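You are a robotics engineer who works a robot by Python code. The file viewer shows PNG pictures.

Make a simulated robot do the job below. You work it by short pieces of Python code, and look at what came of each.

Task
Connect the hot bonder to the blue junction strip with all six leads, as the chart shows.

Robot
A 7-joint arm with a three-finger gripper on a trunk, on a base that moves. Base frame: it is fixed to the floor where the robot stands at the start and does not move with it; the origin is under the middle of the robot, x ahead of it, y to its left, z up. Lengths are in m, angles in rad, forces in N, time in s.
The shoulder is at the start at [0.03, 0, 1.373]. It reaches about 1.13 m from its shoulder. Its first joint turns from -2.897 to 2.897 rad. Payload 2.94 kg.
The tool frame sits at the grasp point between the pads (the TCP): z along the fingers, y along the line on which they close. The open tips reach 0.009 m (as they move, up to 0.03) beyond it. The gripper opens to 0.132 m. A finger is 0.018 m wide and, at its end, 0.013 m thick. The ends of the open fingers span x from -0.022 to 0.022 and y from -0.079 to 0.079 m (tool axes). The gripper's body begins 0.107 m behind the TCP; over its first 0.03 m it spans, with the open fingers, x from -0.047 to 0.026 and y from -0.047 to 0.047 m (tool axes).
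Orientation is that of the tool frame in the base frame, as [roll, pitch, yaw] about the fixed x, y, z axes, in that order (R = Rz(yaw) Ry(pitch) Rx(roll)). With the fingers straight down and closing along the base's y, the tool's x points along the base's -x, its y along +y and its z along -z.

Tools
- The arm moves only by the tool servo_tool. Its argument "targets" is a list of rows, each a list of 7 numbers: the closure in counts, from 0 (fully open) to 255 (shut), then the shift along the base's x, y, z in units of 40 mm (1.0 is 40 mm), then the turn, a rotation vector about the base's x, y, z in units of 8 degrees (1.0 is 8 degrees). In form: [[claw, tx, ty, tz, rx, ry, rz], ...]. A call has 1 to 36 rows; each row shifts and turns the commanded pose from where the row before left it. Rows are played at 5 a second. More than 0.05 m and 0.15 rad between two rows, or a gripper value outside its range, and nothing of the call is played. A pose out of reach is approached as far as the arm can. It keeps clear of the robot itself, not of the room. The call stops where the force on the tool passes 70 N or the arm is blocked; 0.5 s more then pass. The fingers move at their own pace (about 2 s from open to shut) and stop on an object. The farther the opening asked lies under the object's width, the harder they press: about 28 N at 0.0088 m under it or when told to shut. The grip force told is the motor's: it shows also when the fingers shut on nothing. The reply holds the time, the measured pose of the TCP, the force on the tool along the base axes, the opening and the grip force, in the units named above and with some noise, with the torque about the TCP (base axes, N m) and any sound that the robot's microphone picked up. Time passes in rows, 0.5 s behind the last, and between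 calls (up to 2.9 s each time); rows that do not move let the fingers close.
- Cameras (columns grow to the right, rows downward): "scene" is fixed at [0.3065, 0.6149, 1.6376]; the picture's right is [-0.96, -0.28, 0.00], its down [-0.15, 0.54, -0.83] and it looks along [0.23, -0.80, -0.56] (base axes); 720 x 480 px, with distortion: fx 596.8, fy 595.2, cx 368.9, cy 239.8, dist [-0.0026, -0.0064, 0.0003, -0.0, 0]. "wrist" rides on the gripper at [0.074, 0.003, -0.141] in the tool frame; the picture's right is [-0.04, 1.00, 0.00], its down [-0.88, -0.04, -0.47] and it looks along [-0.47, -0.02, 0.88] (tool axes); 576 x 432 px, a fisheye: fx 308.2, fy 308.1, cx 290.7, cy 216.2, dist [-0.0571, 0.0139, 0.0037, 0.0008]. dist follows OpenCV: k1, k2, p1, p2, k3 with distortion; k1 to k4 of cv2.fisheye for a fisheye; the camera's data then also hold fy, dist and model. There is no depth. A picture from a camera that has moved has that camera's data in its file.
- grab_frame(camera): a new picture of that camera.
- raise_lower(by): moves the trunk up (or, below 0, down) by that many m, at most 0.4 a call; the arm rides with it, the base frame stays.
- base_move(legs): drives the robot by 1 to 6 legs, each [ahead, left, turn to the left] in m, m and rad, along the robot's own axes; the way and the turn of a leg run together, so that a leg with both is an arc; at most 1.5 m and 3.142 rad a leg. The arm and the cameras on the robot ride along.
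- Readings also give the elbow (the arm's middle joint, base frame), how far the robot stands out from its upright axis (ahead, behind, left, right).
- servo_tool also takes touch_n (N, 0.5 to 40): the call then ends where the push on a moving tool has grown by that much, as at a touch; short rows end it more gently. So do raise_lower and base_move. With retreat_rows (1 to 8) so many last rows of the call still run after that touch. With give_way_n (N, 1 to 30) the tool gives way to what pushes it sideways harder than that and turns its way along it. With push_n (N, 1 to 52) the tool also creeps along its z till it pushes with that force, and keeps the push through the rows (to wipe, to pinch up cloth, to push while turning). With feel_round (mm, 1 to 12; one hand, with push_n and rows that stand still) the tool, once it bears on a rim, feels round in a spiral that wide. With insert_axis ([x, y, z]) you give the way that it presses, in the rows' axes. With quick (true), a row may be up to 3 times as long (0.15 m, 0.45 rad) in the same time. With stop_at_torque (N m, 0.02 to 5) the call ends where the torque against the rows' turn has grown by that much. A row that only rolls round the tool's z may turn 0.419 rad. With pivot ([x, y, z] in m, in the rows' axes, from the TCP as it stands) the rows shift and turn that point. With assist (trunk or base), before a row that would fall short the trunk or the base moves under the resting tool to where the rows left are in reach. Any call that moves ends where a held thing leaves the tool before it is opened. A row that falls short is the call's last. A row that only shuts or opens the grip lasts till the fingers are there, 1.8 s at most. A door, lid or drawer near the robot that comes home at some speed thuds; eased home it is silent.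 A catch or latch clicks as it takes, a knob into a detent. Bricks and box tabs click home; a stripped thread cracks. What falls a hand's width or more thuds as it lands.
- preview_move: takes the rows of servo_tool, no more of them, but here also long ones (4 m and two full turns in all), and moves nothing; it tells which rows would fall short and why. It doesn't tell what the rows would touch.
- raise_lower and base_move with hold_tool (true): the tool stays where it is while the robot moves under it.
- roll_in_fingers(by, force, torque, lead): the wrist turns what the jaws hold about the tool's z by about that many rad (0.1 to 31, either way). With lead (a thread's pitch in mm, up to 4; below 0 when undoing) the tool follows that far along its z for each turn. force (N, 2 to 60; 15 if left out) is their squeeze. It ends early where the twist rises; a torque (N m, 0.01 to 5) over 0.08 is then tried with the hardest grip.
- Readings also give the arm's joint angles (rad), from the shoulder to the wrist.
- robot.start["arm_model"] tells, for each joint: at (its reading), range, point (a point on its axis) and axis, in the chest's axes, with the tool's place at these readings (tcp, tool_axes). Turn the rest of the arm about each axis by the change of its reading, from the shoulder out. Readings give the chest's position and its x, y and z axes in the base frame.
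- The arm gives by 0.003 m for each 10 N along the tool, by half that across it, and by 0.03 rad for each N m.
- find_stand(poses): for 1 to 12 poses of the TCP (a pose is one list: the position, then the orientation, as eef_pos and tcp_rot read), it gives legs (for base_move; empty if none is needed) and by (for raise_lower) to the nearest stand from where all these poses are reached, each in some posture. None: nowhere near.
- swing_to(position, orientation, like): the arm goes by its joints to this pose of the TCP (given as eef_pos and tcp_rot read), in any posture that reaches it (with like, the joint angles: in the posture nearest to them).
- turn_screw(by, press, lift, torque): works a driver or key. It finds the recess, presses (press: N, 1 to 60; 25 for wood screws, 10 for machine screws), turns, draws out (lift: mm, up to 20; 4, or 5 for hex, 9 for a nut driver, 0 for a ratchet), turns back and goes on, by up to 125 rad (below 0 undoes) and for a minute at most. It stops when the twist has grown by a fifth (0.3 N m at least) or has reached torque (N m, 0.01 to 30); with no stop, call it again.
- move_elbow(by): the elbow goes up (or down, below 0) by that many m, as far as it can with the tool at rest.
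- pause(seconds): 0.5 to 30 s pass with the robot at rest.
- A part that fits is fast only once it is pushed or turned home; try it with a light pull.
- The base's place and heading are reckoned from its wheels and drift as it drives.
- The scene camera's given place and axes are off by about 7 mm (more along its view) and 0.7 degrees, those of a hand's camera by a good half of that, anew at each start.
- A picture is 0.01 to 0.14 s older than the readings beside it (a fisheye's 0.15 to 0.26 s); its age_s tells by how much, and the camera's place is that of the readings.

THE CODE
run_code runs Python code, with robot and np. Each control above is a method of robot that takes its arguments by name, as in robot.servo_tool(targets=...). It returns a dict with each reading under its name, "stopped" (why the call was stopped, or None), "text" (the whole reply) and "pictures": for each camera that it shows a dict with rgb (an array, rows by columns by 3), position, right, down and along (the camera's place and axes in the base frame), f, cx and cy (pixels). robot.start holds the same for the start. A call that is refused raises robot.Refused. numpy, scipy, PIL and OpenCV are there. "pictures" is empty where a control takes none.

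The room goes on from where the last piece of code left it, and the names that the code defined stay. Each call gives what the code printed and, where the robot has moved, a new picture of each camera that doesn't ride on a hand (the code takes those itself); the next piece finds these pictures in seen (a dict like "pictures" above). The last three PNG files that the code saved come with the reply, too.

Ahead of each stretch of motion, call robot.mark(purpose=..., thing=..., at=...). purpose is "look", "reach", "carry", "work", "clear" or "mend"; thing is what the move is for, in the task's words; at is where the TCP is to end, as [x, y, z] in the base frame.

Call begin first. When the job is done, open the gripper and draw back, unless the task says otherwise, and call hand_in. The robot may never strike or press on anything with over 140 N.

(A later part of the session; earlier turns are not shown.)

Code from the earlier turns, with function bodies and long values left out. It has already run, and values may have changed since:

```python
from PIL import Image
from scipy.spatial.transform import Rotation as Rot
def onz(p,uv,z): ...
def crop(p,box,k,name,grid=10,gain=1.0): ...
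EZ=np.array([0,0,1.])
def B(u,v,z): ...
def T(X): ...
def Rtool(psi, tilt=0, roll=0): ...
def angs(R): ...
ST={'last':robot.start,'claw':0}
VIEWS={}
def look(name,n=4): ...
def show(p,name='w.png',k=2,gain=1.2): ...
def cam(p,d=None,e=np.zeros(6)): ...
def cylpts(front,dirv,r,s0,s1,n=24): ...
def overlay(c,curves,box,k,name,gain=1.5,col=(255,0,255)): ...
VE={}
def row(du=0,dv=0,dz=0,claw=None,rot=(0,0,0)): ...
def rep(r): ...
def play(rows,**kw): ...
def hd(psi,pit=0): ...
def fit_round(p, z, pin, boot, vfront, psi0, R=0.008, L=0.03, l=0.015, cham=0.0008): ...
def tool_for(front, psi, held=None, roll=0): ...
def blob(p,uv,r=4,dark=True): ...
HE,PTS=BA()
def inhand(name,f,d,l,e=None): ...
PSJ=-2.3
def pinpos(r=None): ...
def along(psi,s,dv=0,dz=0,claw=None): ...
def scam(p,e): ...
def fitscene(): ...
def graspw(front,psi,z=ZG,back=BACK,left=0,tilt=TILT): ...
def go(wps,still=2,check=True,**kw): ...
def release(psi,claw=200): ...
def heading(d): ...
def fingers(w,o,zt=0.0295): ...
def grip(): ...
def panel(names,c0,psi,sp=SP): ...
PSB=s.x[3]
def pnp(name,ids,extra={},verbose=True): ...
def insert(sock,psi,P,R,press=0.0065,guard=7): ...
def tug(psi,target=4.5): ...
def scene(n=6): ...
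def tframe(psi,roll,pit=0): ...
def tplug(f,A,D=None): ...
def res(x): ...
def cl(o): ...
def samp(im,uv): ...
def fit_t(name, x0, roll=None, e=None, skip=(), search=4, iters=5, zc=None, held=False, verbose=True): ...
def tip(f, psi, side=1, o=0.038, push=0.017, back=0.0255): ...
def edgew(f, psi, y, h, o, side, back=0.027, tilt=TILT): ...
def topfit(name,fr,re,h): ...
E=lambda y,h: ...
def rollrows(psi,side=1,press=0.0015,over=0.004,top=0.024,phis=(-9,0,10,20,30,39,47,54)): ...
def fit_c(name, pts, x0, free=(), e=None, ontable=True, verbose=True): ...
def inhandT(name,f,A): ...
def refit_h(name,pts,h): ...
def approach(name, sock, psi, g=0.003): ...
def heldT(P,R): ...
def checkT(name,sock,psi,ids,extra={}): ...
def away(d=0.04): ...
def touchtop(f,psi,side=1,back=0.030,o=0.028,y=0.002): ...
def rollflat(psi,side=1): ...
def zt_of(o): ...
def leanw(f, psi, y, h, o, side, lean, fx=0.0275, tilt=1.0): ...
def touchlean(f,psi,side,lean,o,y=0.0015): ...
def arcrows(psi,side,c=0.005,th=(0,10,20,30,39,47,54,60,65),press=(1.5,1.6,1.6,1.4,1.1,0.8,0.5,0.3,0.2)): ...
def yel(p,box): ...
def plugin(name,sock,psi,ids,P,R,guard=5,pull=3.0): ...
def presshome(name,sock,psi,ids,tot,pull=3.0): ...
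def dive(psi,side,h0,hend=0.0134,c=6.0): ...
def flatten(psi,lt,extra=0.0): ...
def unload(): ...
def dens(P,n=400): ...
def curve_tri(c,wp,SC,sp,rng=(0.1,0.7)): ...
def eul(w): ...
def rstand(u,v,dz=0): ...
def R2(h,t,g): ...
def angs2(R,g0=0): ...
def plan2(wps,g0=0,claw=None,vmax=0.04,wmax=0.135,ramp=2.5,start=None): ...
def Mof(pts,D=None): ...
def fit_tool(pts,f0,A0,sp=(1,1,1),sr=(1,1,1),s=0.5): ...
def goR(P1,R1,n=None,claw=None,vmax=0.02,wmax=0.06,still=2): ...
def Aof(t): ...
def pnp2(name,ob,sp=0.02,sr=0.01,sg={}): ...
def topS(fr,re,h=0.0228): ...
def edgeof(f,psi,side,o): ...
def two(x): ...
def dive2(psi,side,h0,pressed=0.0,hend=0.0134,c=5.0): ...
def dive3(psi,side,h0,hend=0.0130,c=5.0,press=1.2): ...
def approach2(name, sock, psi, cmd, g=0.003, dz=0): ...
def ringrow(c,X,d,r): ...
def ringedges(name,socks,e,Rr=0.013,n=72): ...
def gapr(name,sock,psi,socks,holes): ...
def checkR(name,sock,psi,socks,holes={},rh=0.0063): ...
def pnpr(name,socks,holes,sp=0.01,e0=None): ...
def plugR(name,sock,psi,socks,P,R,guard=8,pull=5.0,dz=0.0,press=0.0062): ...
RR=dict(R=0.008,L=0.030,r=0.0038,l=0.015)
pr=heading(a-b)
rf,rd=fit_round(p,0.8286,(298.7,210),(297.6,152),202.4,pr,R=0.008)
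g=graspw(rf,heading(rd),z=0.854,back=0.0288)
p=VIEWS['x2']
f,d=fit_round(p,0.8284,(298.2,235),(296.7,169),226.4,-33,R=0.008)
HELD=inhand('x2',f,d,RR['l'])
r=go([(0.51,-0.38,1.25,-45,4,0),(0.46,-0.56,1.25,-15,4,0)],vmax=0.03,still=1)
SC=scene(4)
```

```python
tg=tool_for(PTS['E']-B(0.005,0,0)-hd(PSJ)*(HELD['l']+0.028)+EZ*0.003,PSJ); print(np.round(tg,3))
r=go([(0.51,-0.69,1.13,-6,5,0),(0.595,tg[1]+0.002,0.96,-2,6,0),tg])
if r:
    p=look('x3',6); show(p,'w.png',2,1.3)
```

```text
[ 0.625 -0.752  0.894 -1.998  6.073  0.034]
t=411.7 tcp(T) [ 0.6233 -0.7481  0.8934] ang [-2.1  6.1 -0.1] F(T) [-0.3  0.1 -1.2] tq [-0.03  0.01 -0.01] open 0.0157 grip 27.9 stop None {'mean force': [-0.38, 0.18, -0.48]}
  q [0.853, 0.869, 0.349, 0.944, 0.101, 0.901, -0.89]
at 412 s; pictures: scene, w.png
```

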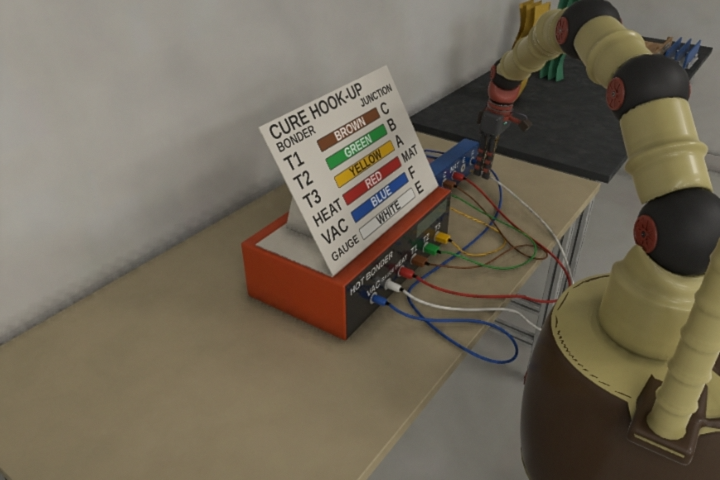

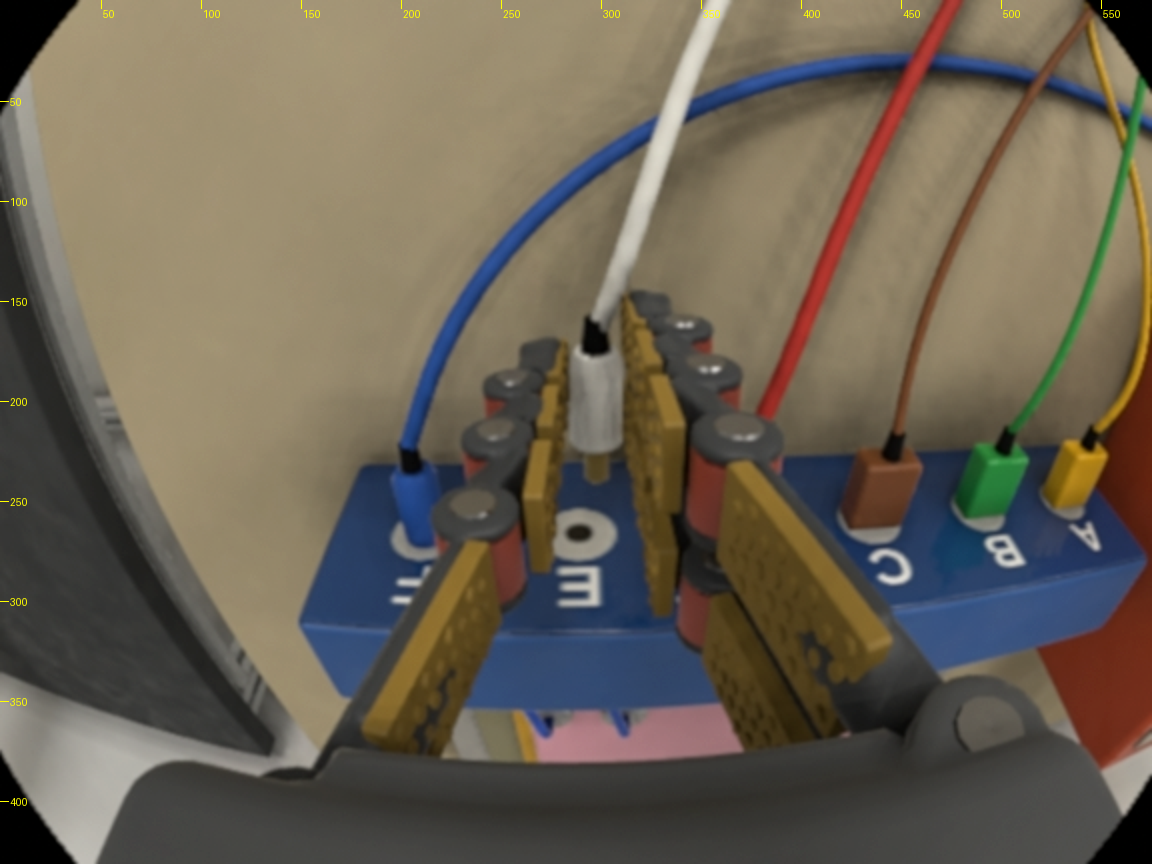

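```python
SK=['F','E','C','B','A']; p=VIEWS['x3']; P,R=gapr('x3','E',PSJ,SK,{'E':blob(p,(289,266),7)})
e=VE['x3']; w=tool_for(PTS['E']-hd(PSJ)*(HELD['l']+0.003),PSJ); Rw=Rot.from_rotvec(e[3:]).as_matrix().T@Rtool(*w[3:])
r=go([list(np.array(w[:3])-T(e[:3]))+list(angs(Rw))],vmax=0.007,wmax=0.04,still=3)
if r:
    p=look('x4',6); P,R=checkR('x4','E',PSJ,SK,rh=0.0042)
```

```text
pnp x3 dP [8.1 3.5 0.3] dR [ 0.   -0.01  0.  ] sd [1.8 0.8 2. ] {'E': [0.0, 0.0]}
rings {'F': 25, 'E': 41, 'C': 19, 'B': 18, 'A': 14} dP [ 8.1  3.2 -0.1] dR [0.12 0.04 0.36] rms 0.16
front face: along -42.1, left 6.7, up 2.2 mm dir [-2.1 -0. ]
t=413.7 tcp(T) [ 0.647  -0.7561  0.8904] ang [-2.1  6.1 -0. ] F(T) [-1.5  0.6 -0.1] tq [-0.01 -0.    0.06] open 0.0157 grip 28.1 stop None {'mean force': [-0.3, 0.18, -0.28]}
  q [0.836, 0.951, 0.304, 0.857, 0.094, 0.953, -0.867]
rings {'F': 25, 'E': 9, 'C': 21, 'B': 18, 'A': 13} dP [ 8.1  4.  -0.2] dR [0.08 0.07 0.39] rms 0.14
front face: along -18.1, left 0.6, up -0.9 mm dir [-2.  -0.1]
at 414 s; pictures: scene, a.png
```

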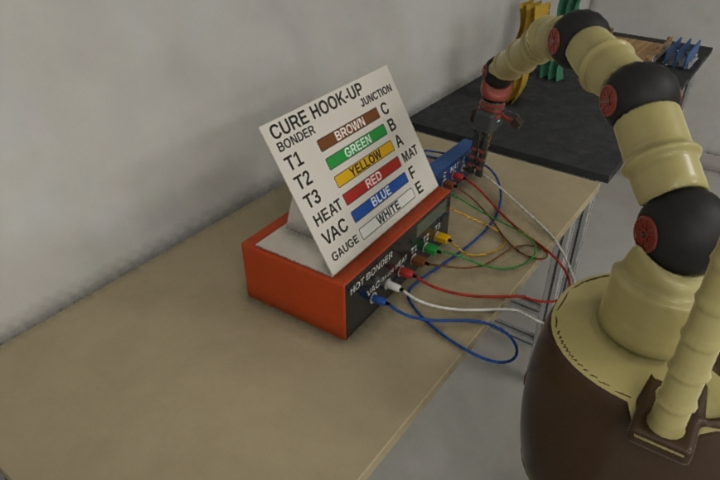

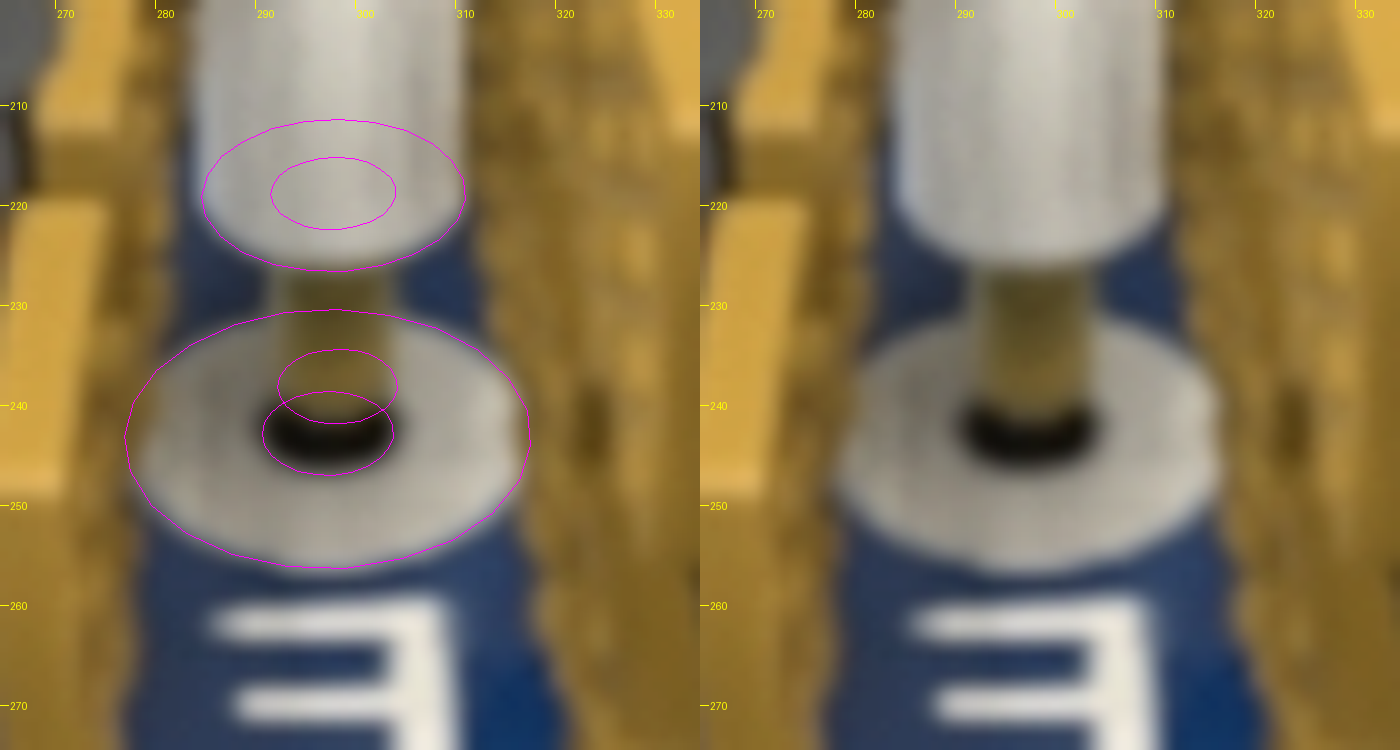

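```python
print(plugR('x5','E',PSJ,SK,P-hd(PSJ+90)*0.0003,R,dz=-0.0005,press=0.0072,guard=11))
```

```text
t=415.5 tcp(T) [ 0.651  -0.756   0.8905] ang [-2.   5.7 -0. ] F(T) [-4.2  1.9  2.5] tq [ 0.06 -0.    0.06] open 0.0157 grip 27.9 stop stopped in row 6: the force on the tool changed by as much as was asked; the commanded pose now lies on the row's line, as far along as the tool got {}
rings {'F': 25, 'E': 6, 'C': 21, 'B': 21, 'A': 10} dP [8.6 3.  0.1] dR [0.12 0.07 0.57] rms 0.14
front face: along -13.8, left -0.1, up -0.7 mm dir [-1.7 -0.5]
False
at 416 s; pictures: scene, a.png
```

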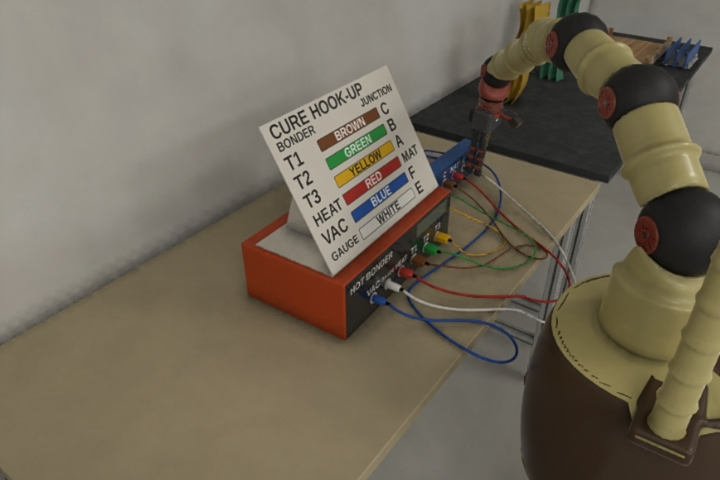

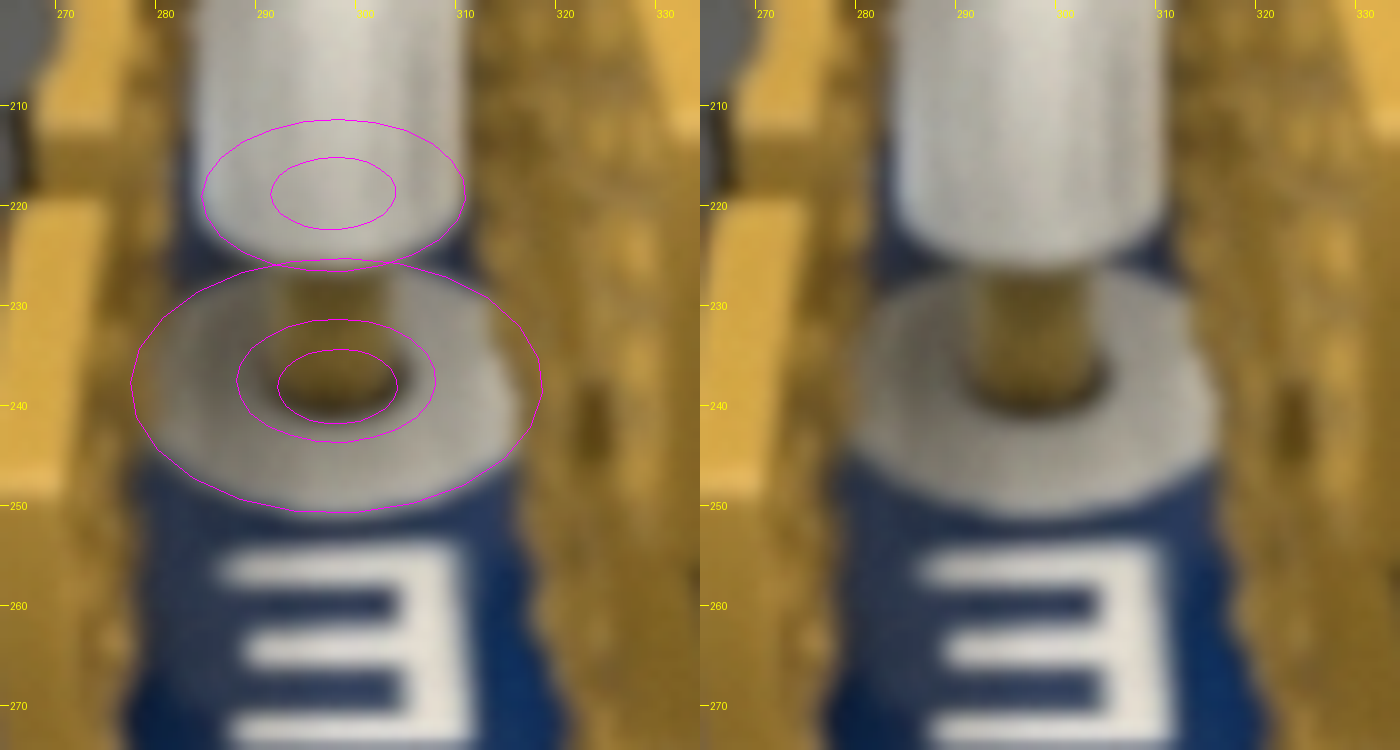

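```python
r=play([along(PSJ,-0.0003,0.0007,0.001),along(PSJ,0.001),along(PSJ,0.0015),along(PSJ,0.002),along(PSJ,0.002),row(),row()],touch_n=11)
p=look('x6',4); P,R=checkR('x6','E',PSJ,SK,rh=0.0042)
```

```text
t=417.1 tcp(T) [ 0.6563 -0.757   0.8913] ang [-1.9  5.5  0.1] F(T) [-2.7  1.6 -0.7] tq [0.05 0.09 0.05] open 0.0157 grip 27.5 stop None {'mean force': [-2.13, 1.73, -0.47]}
rings {'F': 35, 'E': 0, 'C': 23, 'B': 19, 'A': 10} dP [ 8.8  3.9 -0.3] dR [0.1  0.1  0.39] rms 0.12
front face: along -8.4, left 0.2, up -0.4 mm dir [-1.8 -0.7]
at 417 s; pictures: scene, a.png
```

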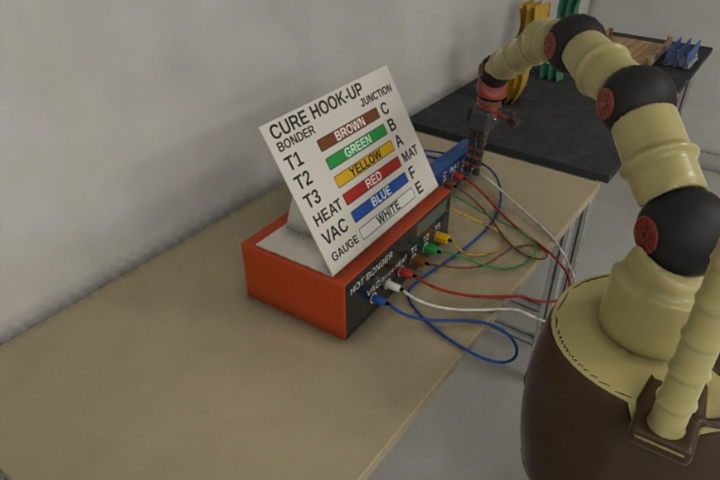

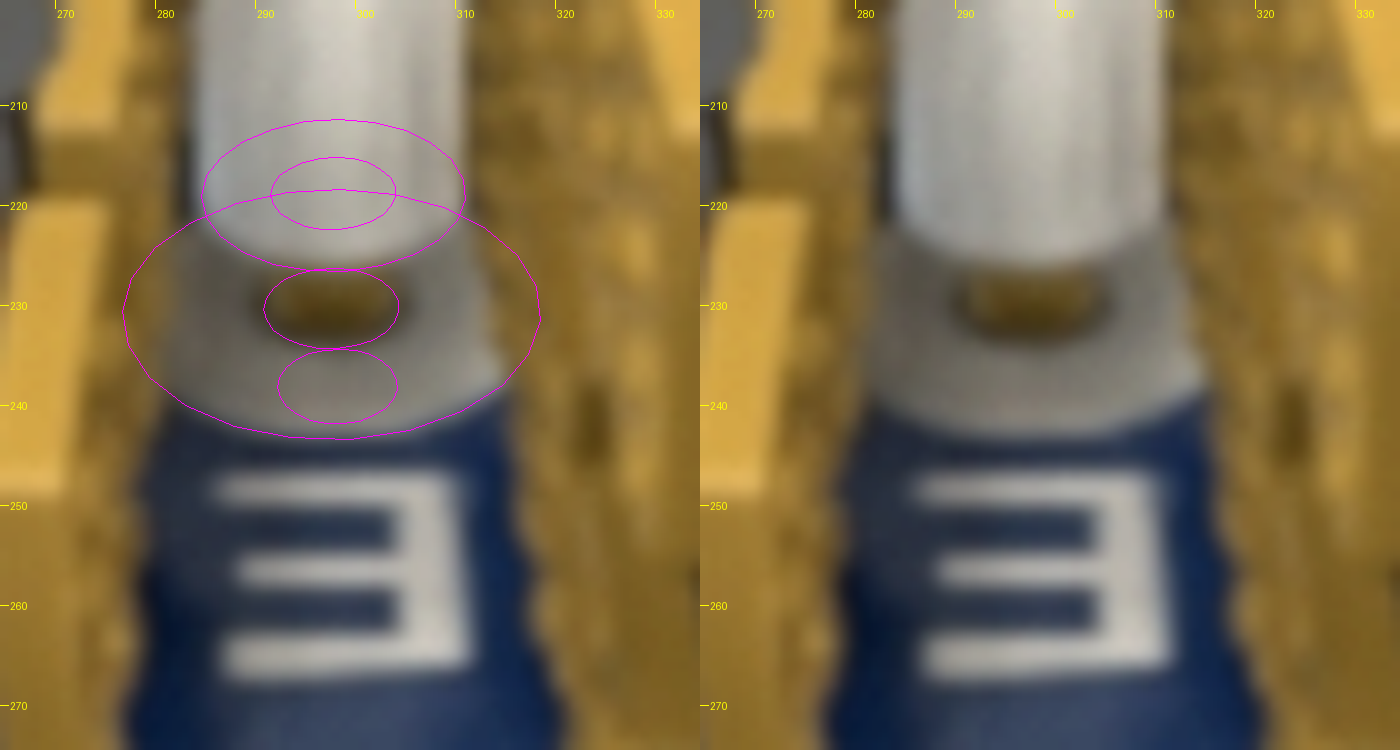

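```python
tot=0.0084-0.001+0.0072
r=play([along(PSJ,tot*k,0.0001) for k in (0.22,0.22,0.2,0.14,0.12,0.1)]+[row()]*2); okk='snap' in str(r.get('heard'))
p=look('x7',3); checkR('x7','E',PSJ,SK,rh=0.0042)
if okk:
    print('pull',tug(PSJ,5.0)); p=look('x8',3); checkR('x8','E',PSJ,SK,rh=0.0042)
```

```text
t=418.8 tcp(T) [ 0.6652 -0.7566  0.8916] ang [-2.   4.7  0.1] F(T) [-18.4  -0.3   2.9] tq [0.04 0.42 0.02] open 0.0157 grip 28.0 stop None {'mean force': [-17.19, 6.0, 3.65], 'heard': 'snap'}
rings {'F': 40, 'E': 0, 'C': 19, 'B': 18, 'A': 8} dP [ 8.6  3.3 -0.2] dR [0.12 0.1  0.5 ] rms 0.12
front face: along 0.0, left 0.2, up -0.3 mm dir [-1.8 -1.5]
t=419.9 tcp(T) [ 0.6649 -0.7576  0.8907] ang [-1.7  5.8 -0. ] F(T) [3.6 2.2 0.3] tq [ 0.06 -0.02  0.06] open 0.0157 grip 28.1 stop None {'mean force': [1.96, 0.94, 0.73]}
pull 3.5269839866776618
rings {'F': 38, 'E': 0, 'C': 20, 'B': 17, 'A': 9} dP [8.4 4.1 0.1] dR [0.17 0.11 0.35] rms 0.12
front face: along 0.0, left 0.2, up -0.4 mm dir [-1.6 -0.4]
at 420 s; pictures: scene, a.png
```

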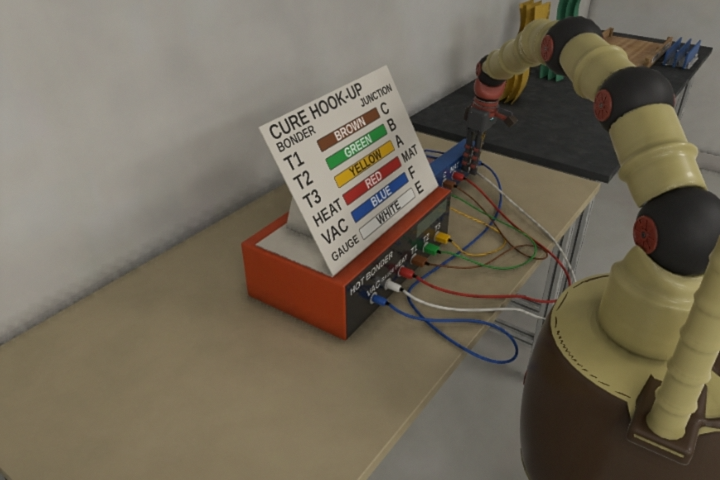

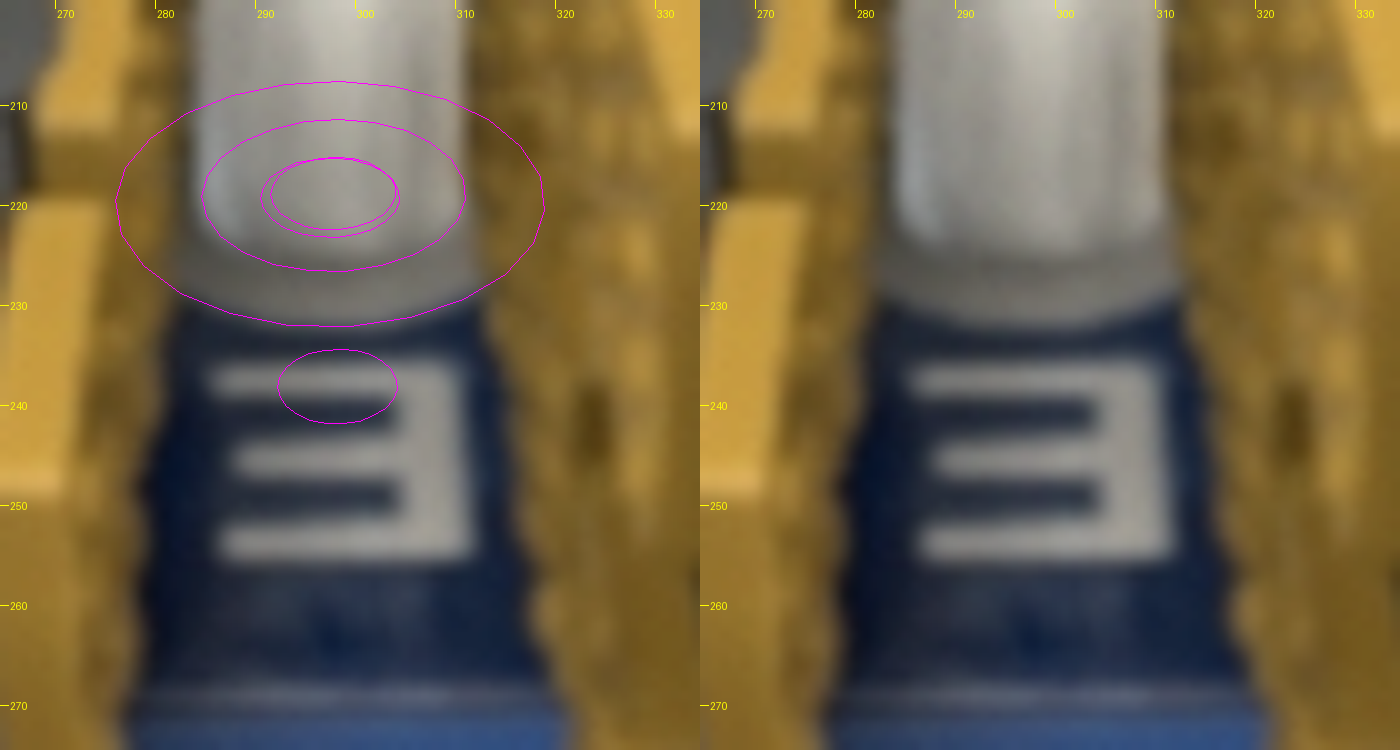

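```python
release(PSJ,cl(0.025))
robot.mark(purpose='clear',thing='hand away from the leads',at=[float(x) for x in B(0.50,-0.52,1.04)])
r=go([away(0.05),(0.59,-0.70,1.0,0,8,0),(0.50,-0.52,1.04,0,10,0)],claw=0,cwin=(0.45,0.95),still=4)
p=look('z1',8); show(p,'w.png',3,1.3); SC=scene(10); crop(SC,(340,130,600,380),5,'s.png',gain=1.5)
```

```text
t=421.8 tcp(T) [ 0.6643 -0.7574  0.8912] ang [-2.3  5.8  0. ] F(T) [-1.  -0.5  0.9] tq [ 0.   -0.04  0.04] open 0.0249 grip 0.2 stop None {'mean force': [0.29, 0.77, 0.46]}
t=425.6 tcp(T) [ 0.4985 -0.5208  1.0398] ang [ 0.3 10.2  0.1] F(T) [0.4 0.8 0. ] tq [-0.03  0.02  0.  ] open 0.1321 grip 0.2 stop None {'mean force': [-0.14, 0.04, 0.01]}
  q [0.782, 0.049, 0.564, 1.723, 0.204, 0.691, -0.951]
at 426 s; pictures: scene, w.png, s.png
```

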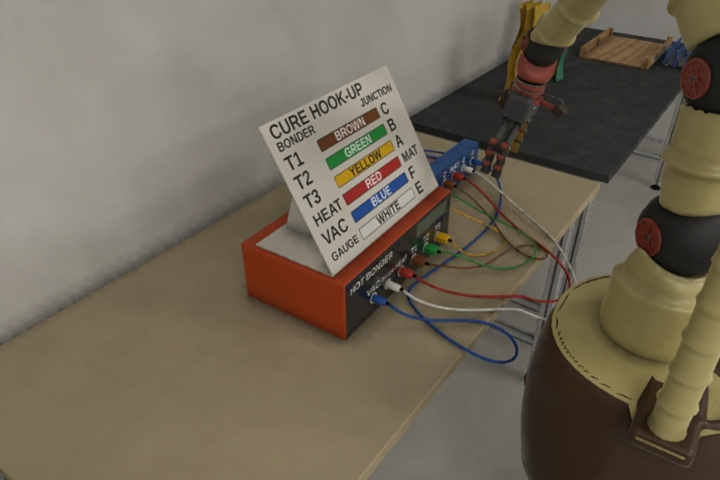

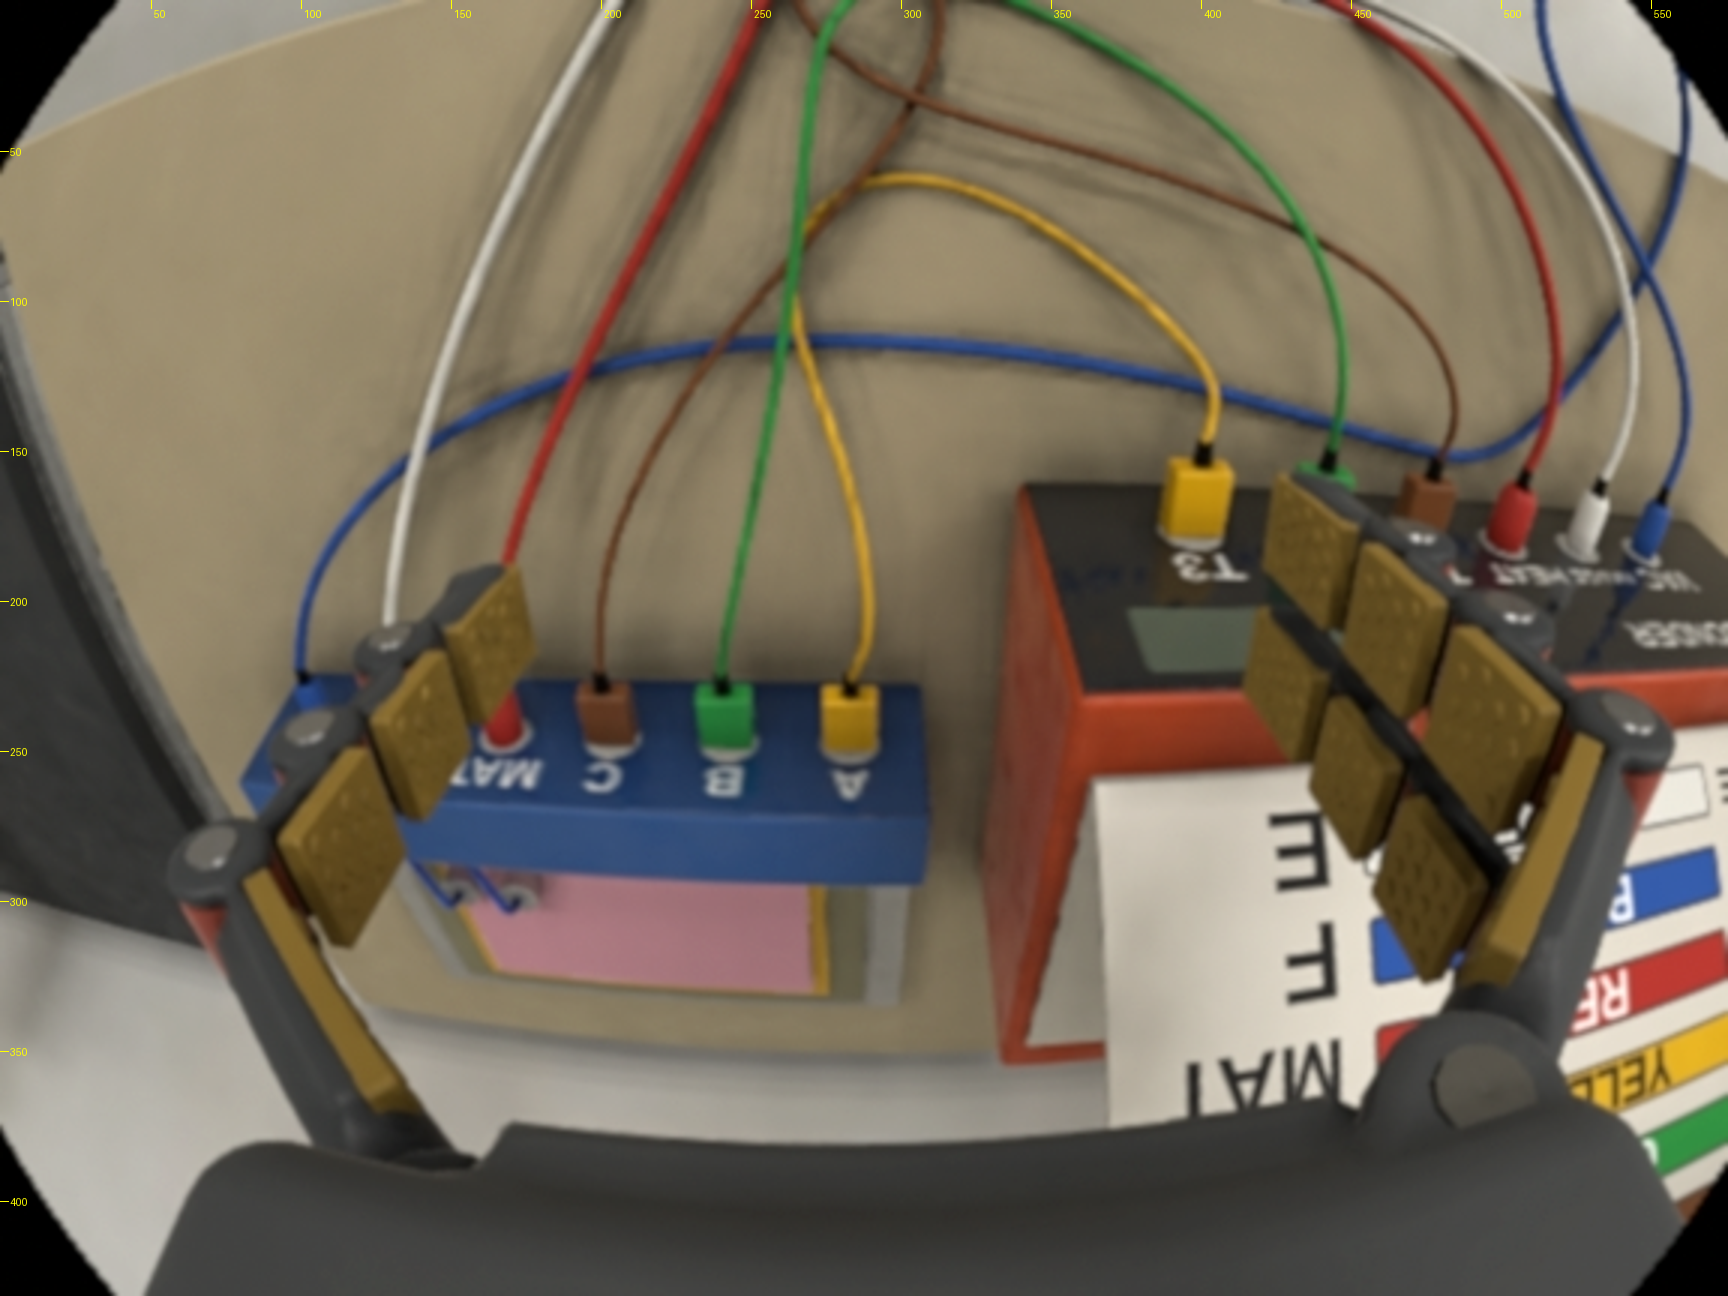

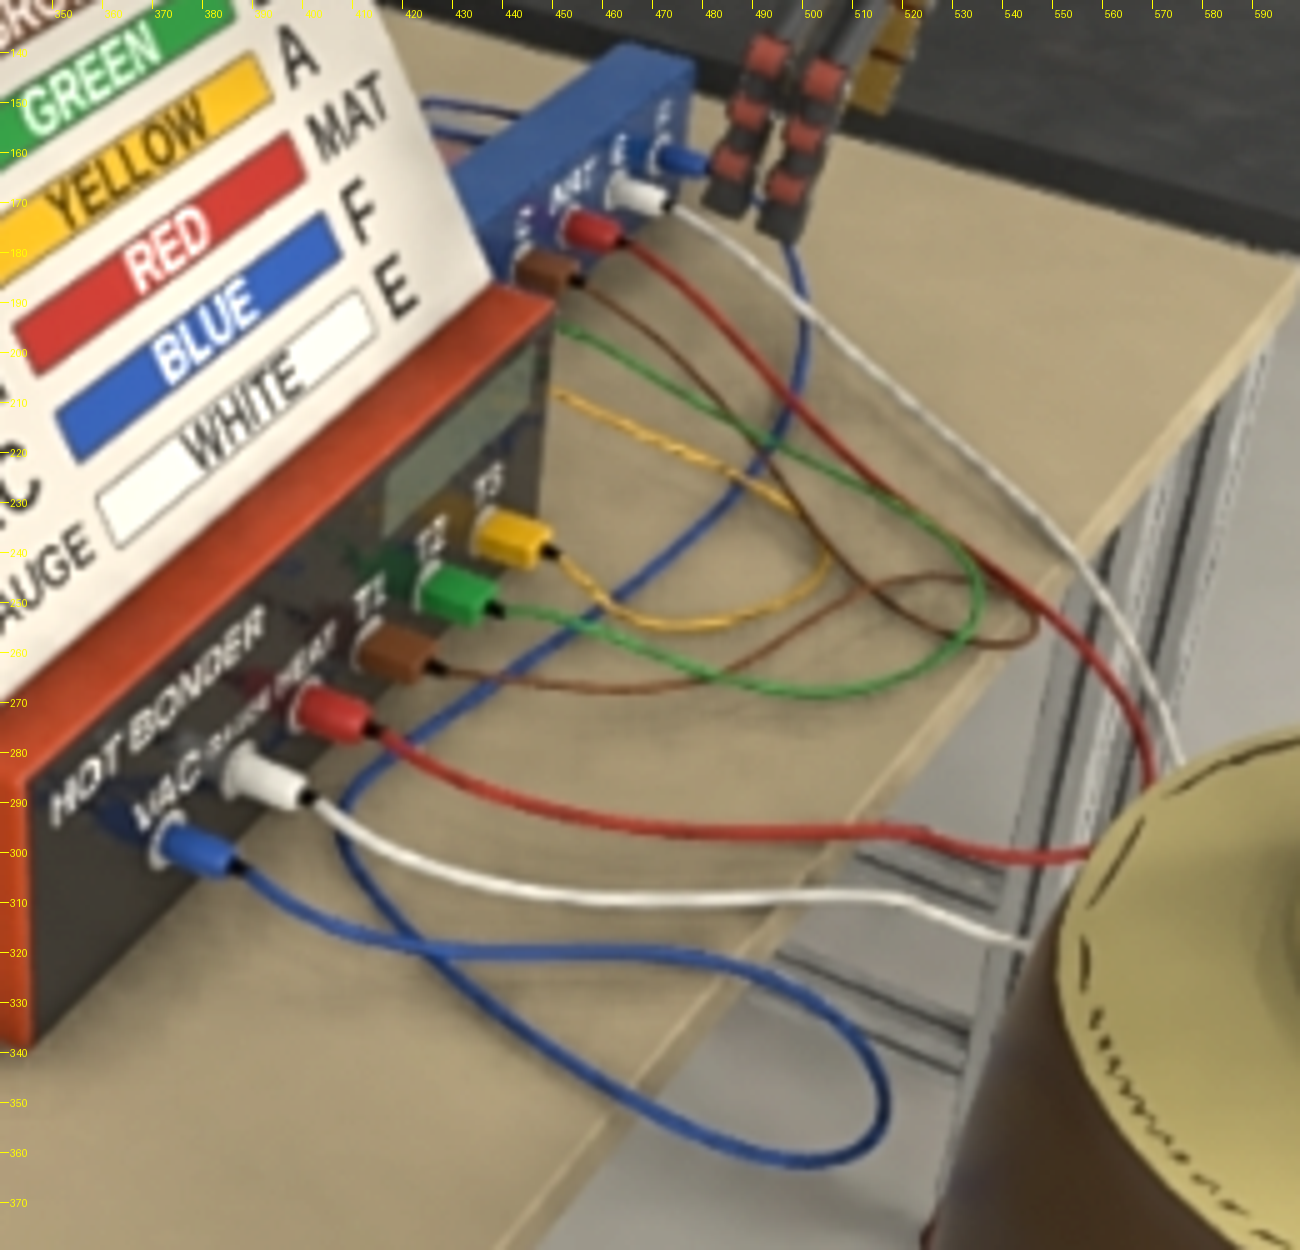

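```python
ST['e']=VE['x8'].copy(); P,R=pnpr('z1',['A','B','C','MAT','T3','HEAT','GAUGE','VAC'],{})
c=cam(VIEWS['z1'],HE,VE['z1']); cu=[]
for s in('A','B','C'): cu+=tplug(PTS[s],tframe(PSJ,0))[:6]
for s in('T1','T2','T3'): cu+=tplug(PTS[s],tframe(PSB,0))[:6]
for s,ps,R_ in(('MAT',PSJ,.01),('E',PSJ,.008),('F',PSJ,.008),('HEAT',PSB,.01),('GAUGE',PSB,.008),('VAC',PSB,.008)): cu+=cylpts(PTS[s],hd(ps),R_,0,0)+cylpts(PTS[s],hd(ps),0.0035,-0.03,-0.04)
I1=overlay(c,cu,(85,210,305,270),7,None,gain=1.5); I2=overlay(c,cu,(370,135,576,200),7,None,gain=1.5); I3=overlay(SC,cu,(360,150,490,310),6,None,gain=1.4)
I=Image.new('RGB',(1540,880)); I.paste(I1,(0,0)); I.paste(I2,(0,425)); I.save('w.png'); I3.save('s.png')
x,y,h=ST['last']['robot x, y, heading']; ax=T([x,y,0])+np.array([0.008,0.003,0])
for uv in[(520,310),(546,319),(557,300),(577,283)]:
    for z in(0.82,0.78,0.74):
        X=T(onz(SC,uv,z)); print(uv,z,np.round(X,3),'from robot axis',round(np.hypot(*(X-ax)[:2]),3))
```

```text
rings {'A': 0, 'B': 9, 'C': 13, 'MAT': 9, 'T3': 0, 'HEAT': 0, 'GAUGE': 12, 'VAC': 4} dP [9.3 4.  1.3] dR [0.24 0.11 0.17] rms 0.18
(520, 310) 0.82 [ 0.353 -0.304  0.82 ] from robot axis 0.313
(520, 310) 0.78 [ 0.364 -0.352  0.78 ] from robot axis 0.348
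(520, 310) 0.74 [ 0.376 -0.4    0.74 ] from robot axis 0.386
(546, 319) 0.82 [ 0.298 -0.306  0.82 ] from robot axis 0.267
(546, 319) 0.78 [ 0.307 -0.354  0.78 ] from robot axis 0.303
(546, 319) 0.74 [ 0.316 -0.402  0.74 ] from robot axis 0.343
(557, 300) 0.82 [ 0.298 -0.378  0.82 ] from robot axis 0.314
(557, 300) 0.78 [ 0.307 -0.43   0.78 ] from robot axis 0.358
(557, 300) 0.74 [ 0.316 -0.482  0.74 ] from robot axis 0.404
(577, 283) 0.82 [ 0.279 -0.461  0.82 ] from robot axis 0.366
(577, 283) 0.78 [ 0.287 -0.516  0.78 ] from robot axis 0.418
(577, 283) 0.74 [ 0.295 -0.572  0.74 ] from robot axis 0.471
at 426 s; pictures: w.png, s.png
```

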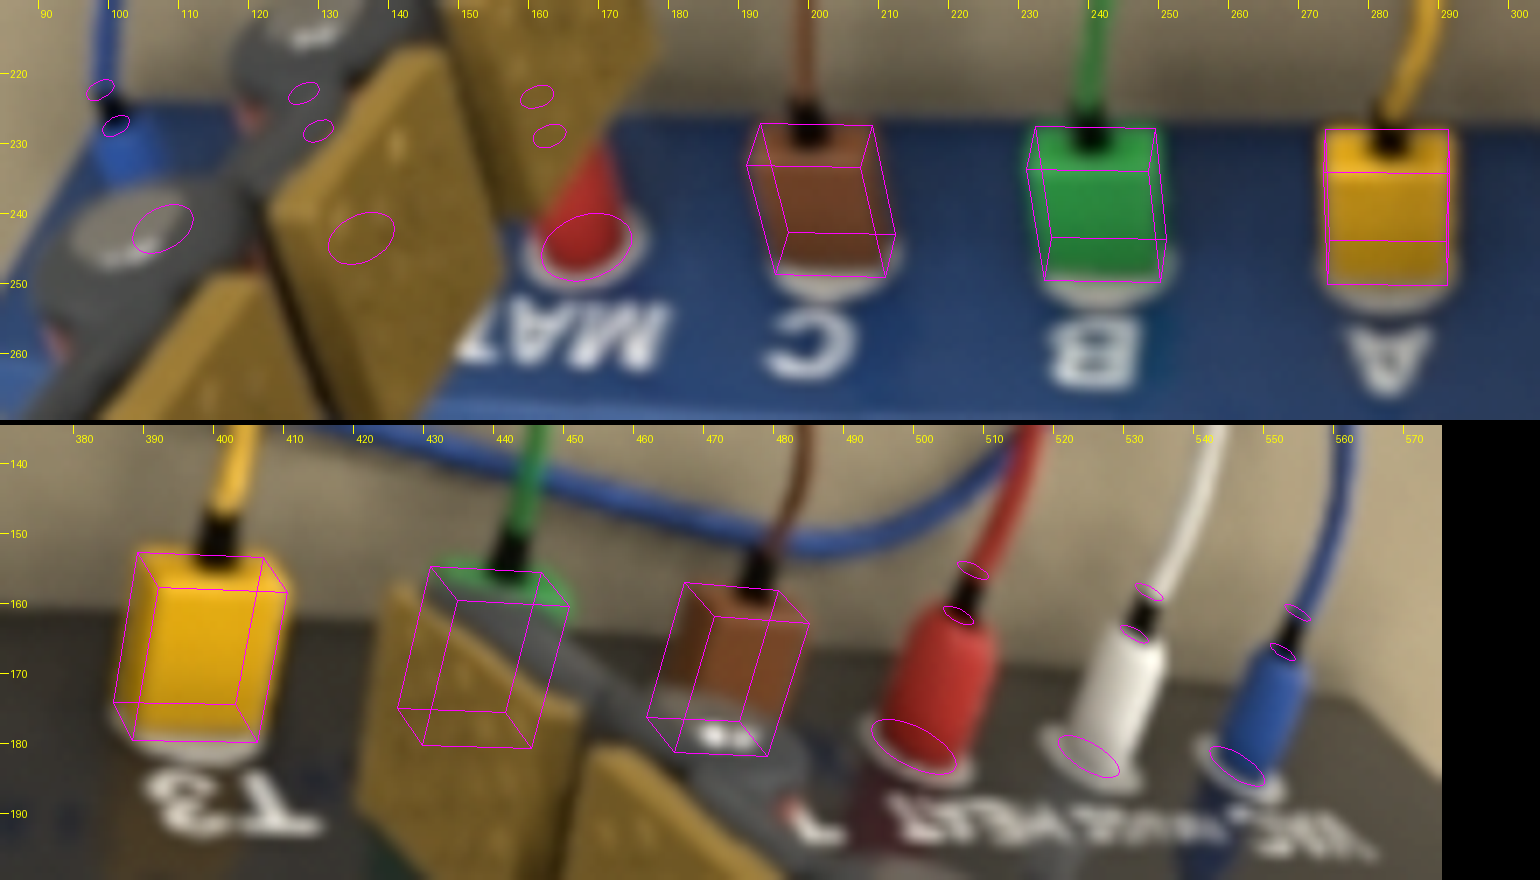

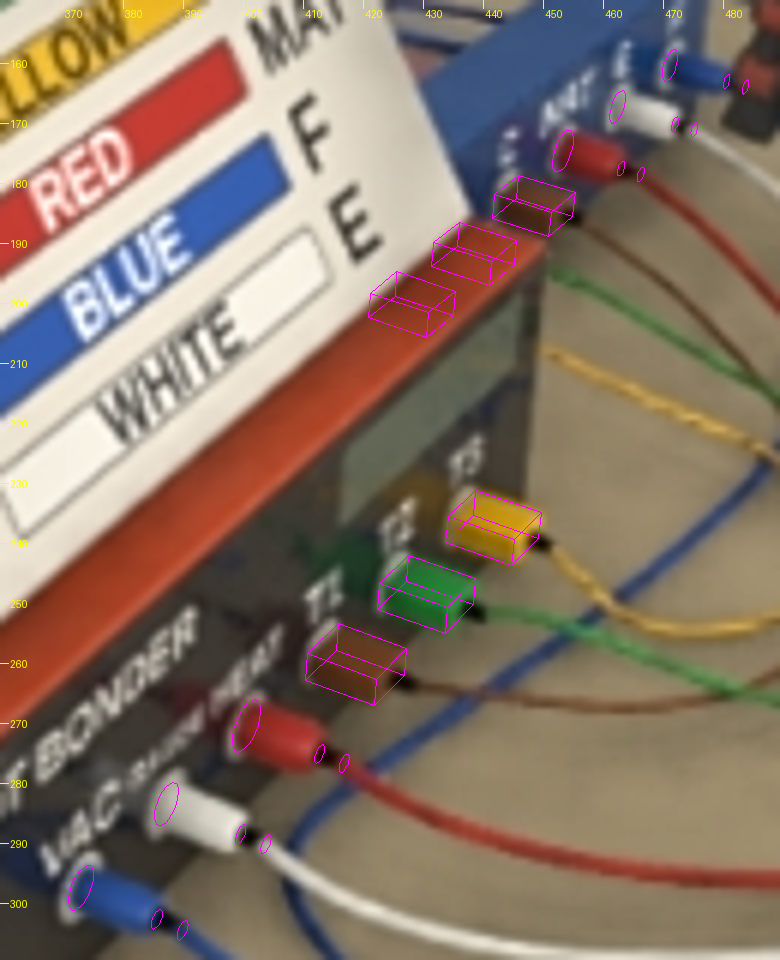

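```python
cu=[]
for s in('T1','T2','T3'): cu+=tplug(PTS[s],tframe(PSB,0))[:6]
I1=overlay(cam(VIEWS['w11'],HE,VE['w11']),cu,(25,185,185,265),9,None,gain=1.6)
I2=overlay(cam(VIEWS['k4'],HE,VE['k4']),cu,(490,55,576,130),10,None,gain=1.6)
I=Image.new('RGB',(1440,1475)); I.paste(I1,(0,0)); I.paste(I2,(0,725)); I.save('w.png')
```

```text
at 426 s; pictures: w.png
```

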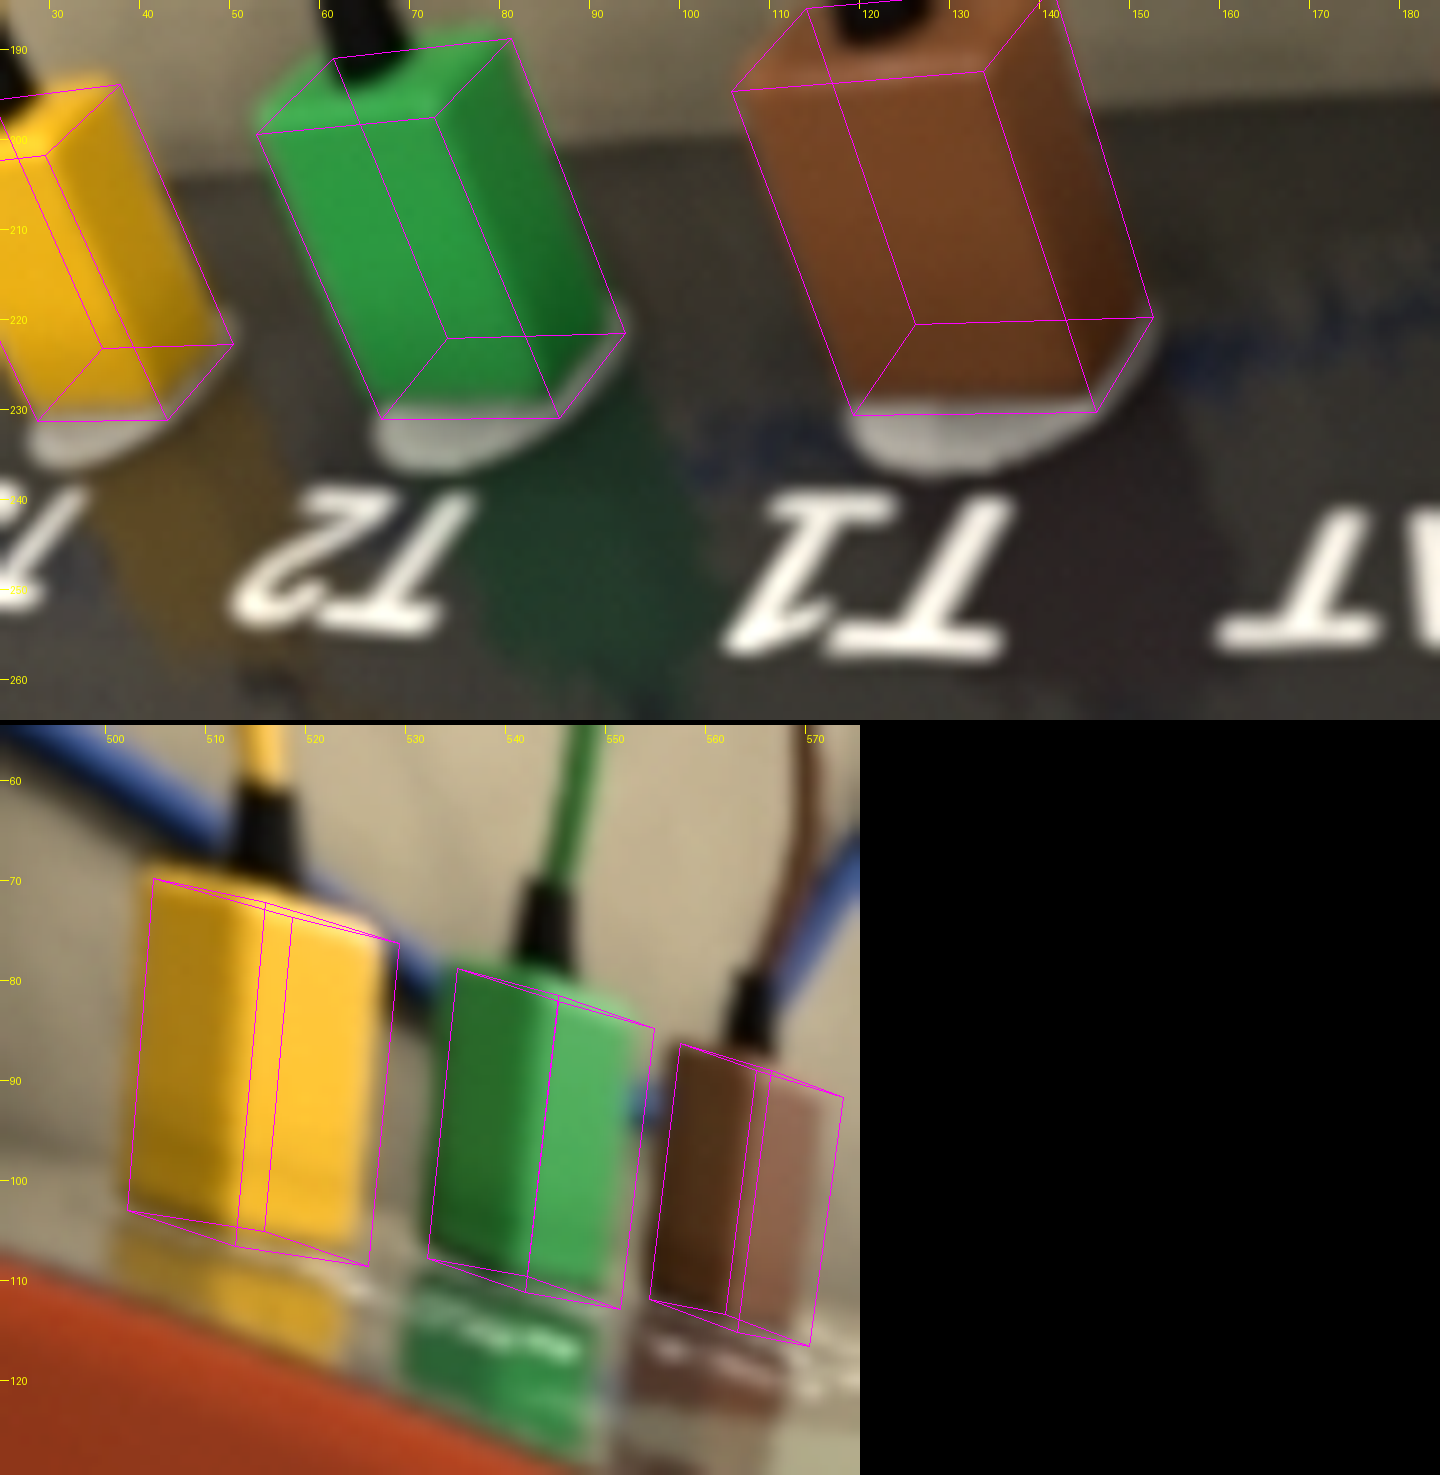

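Request:
hand_in()

```text
Handed in.
```

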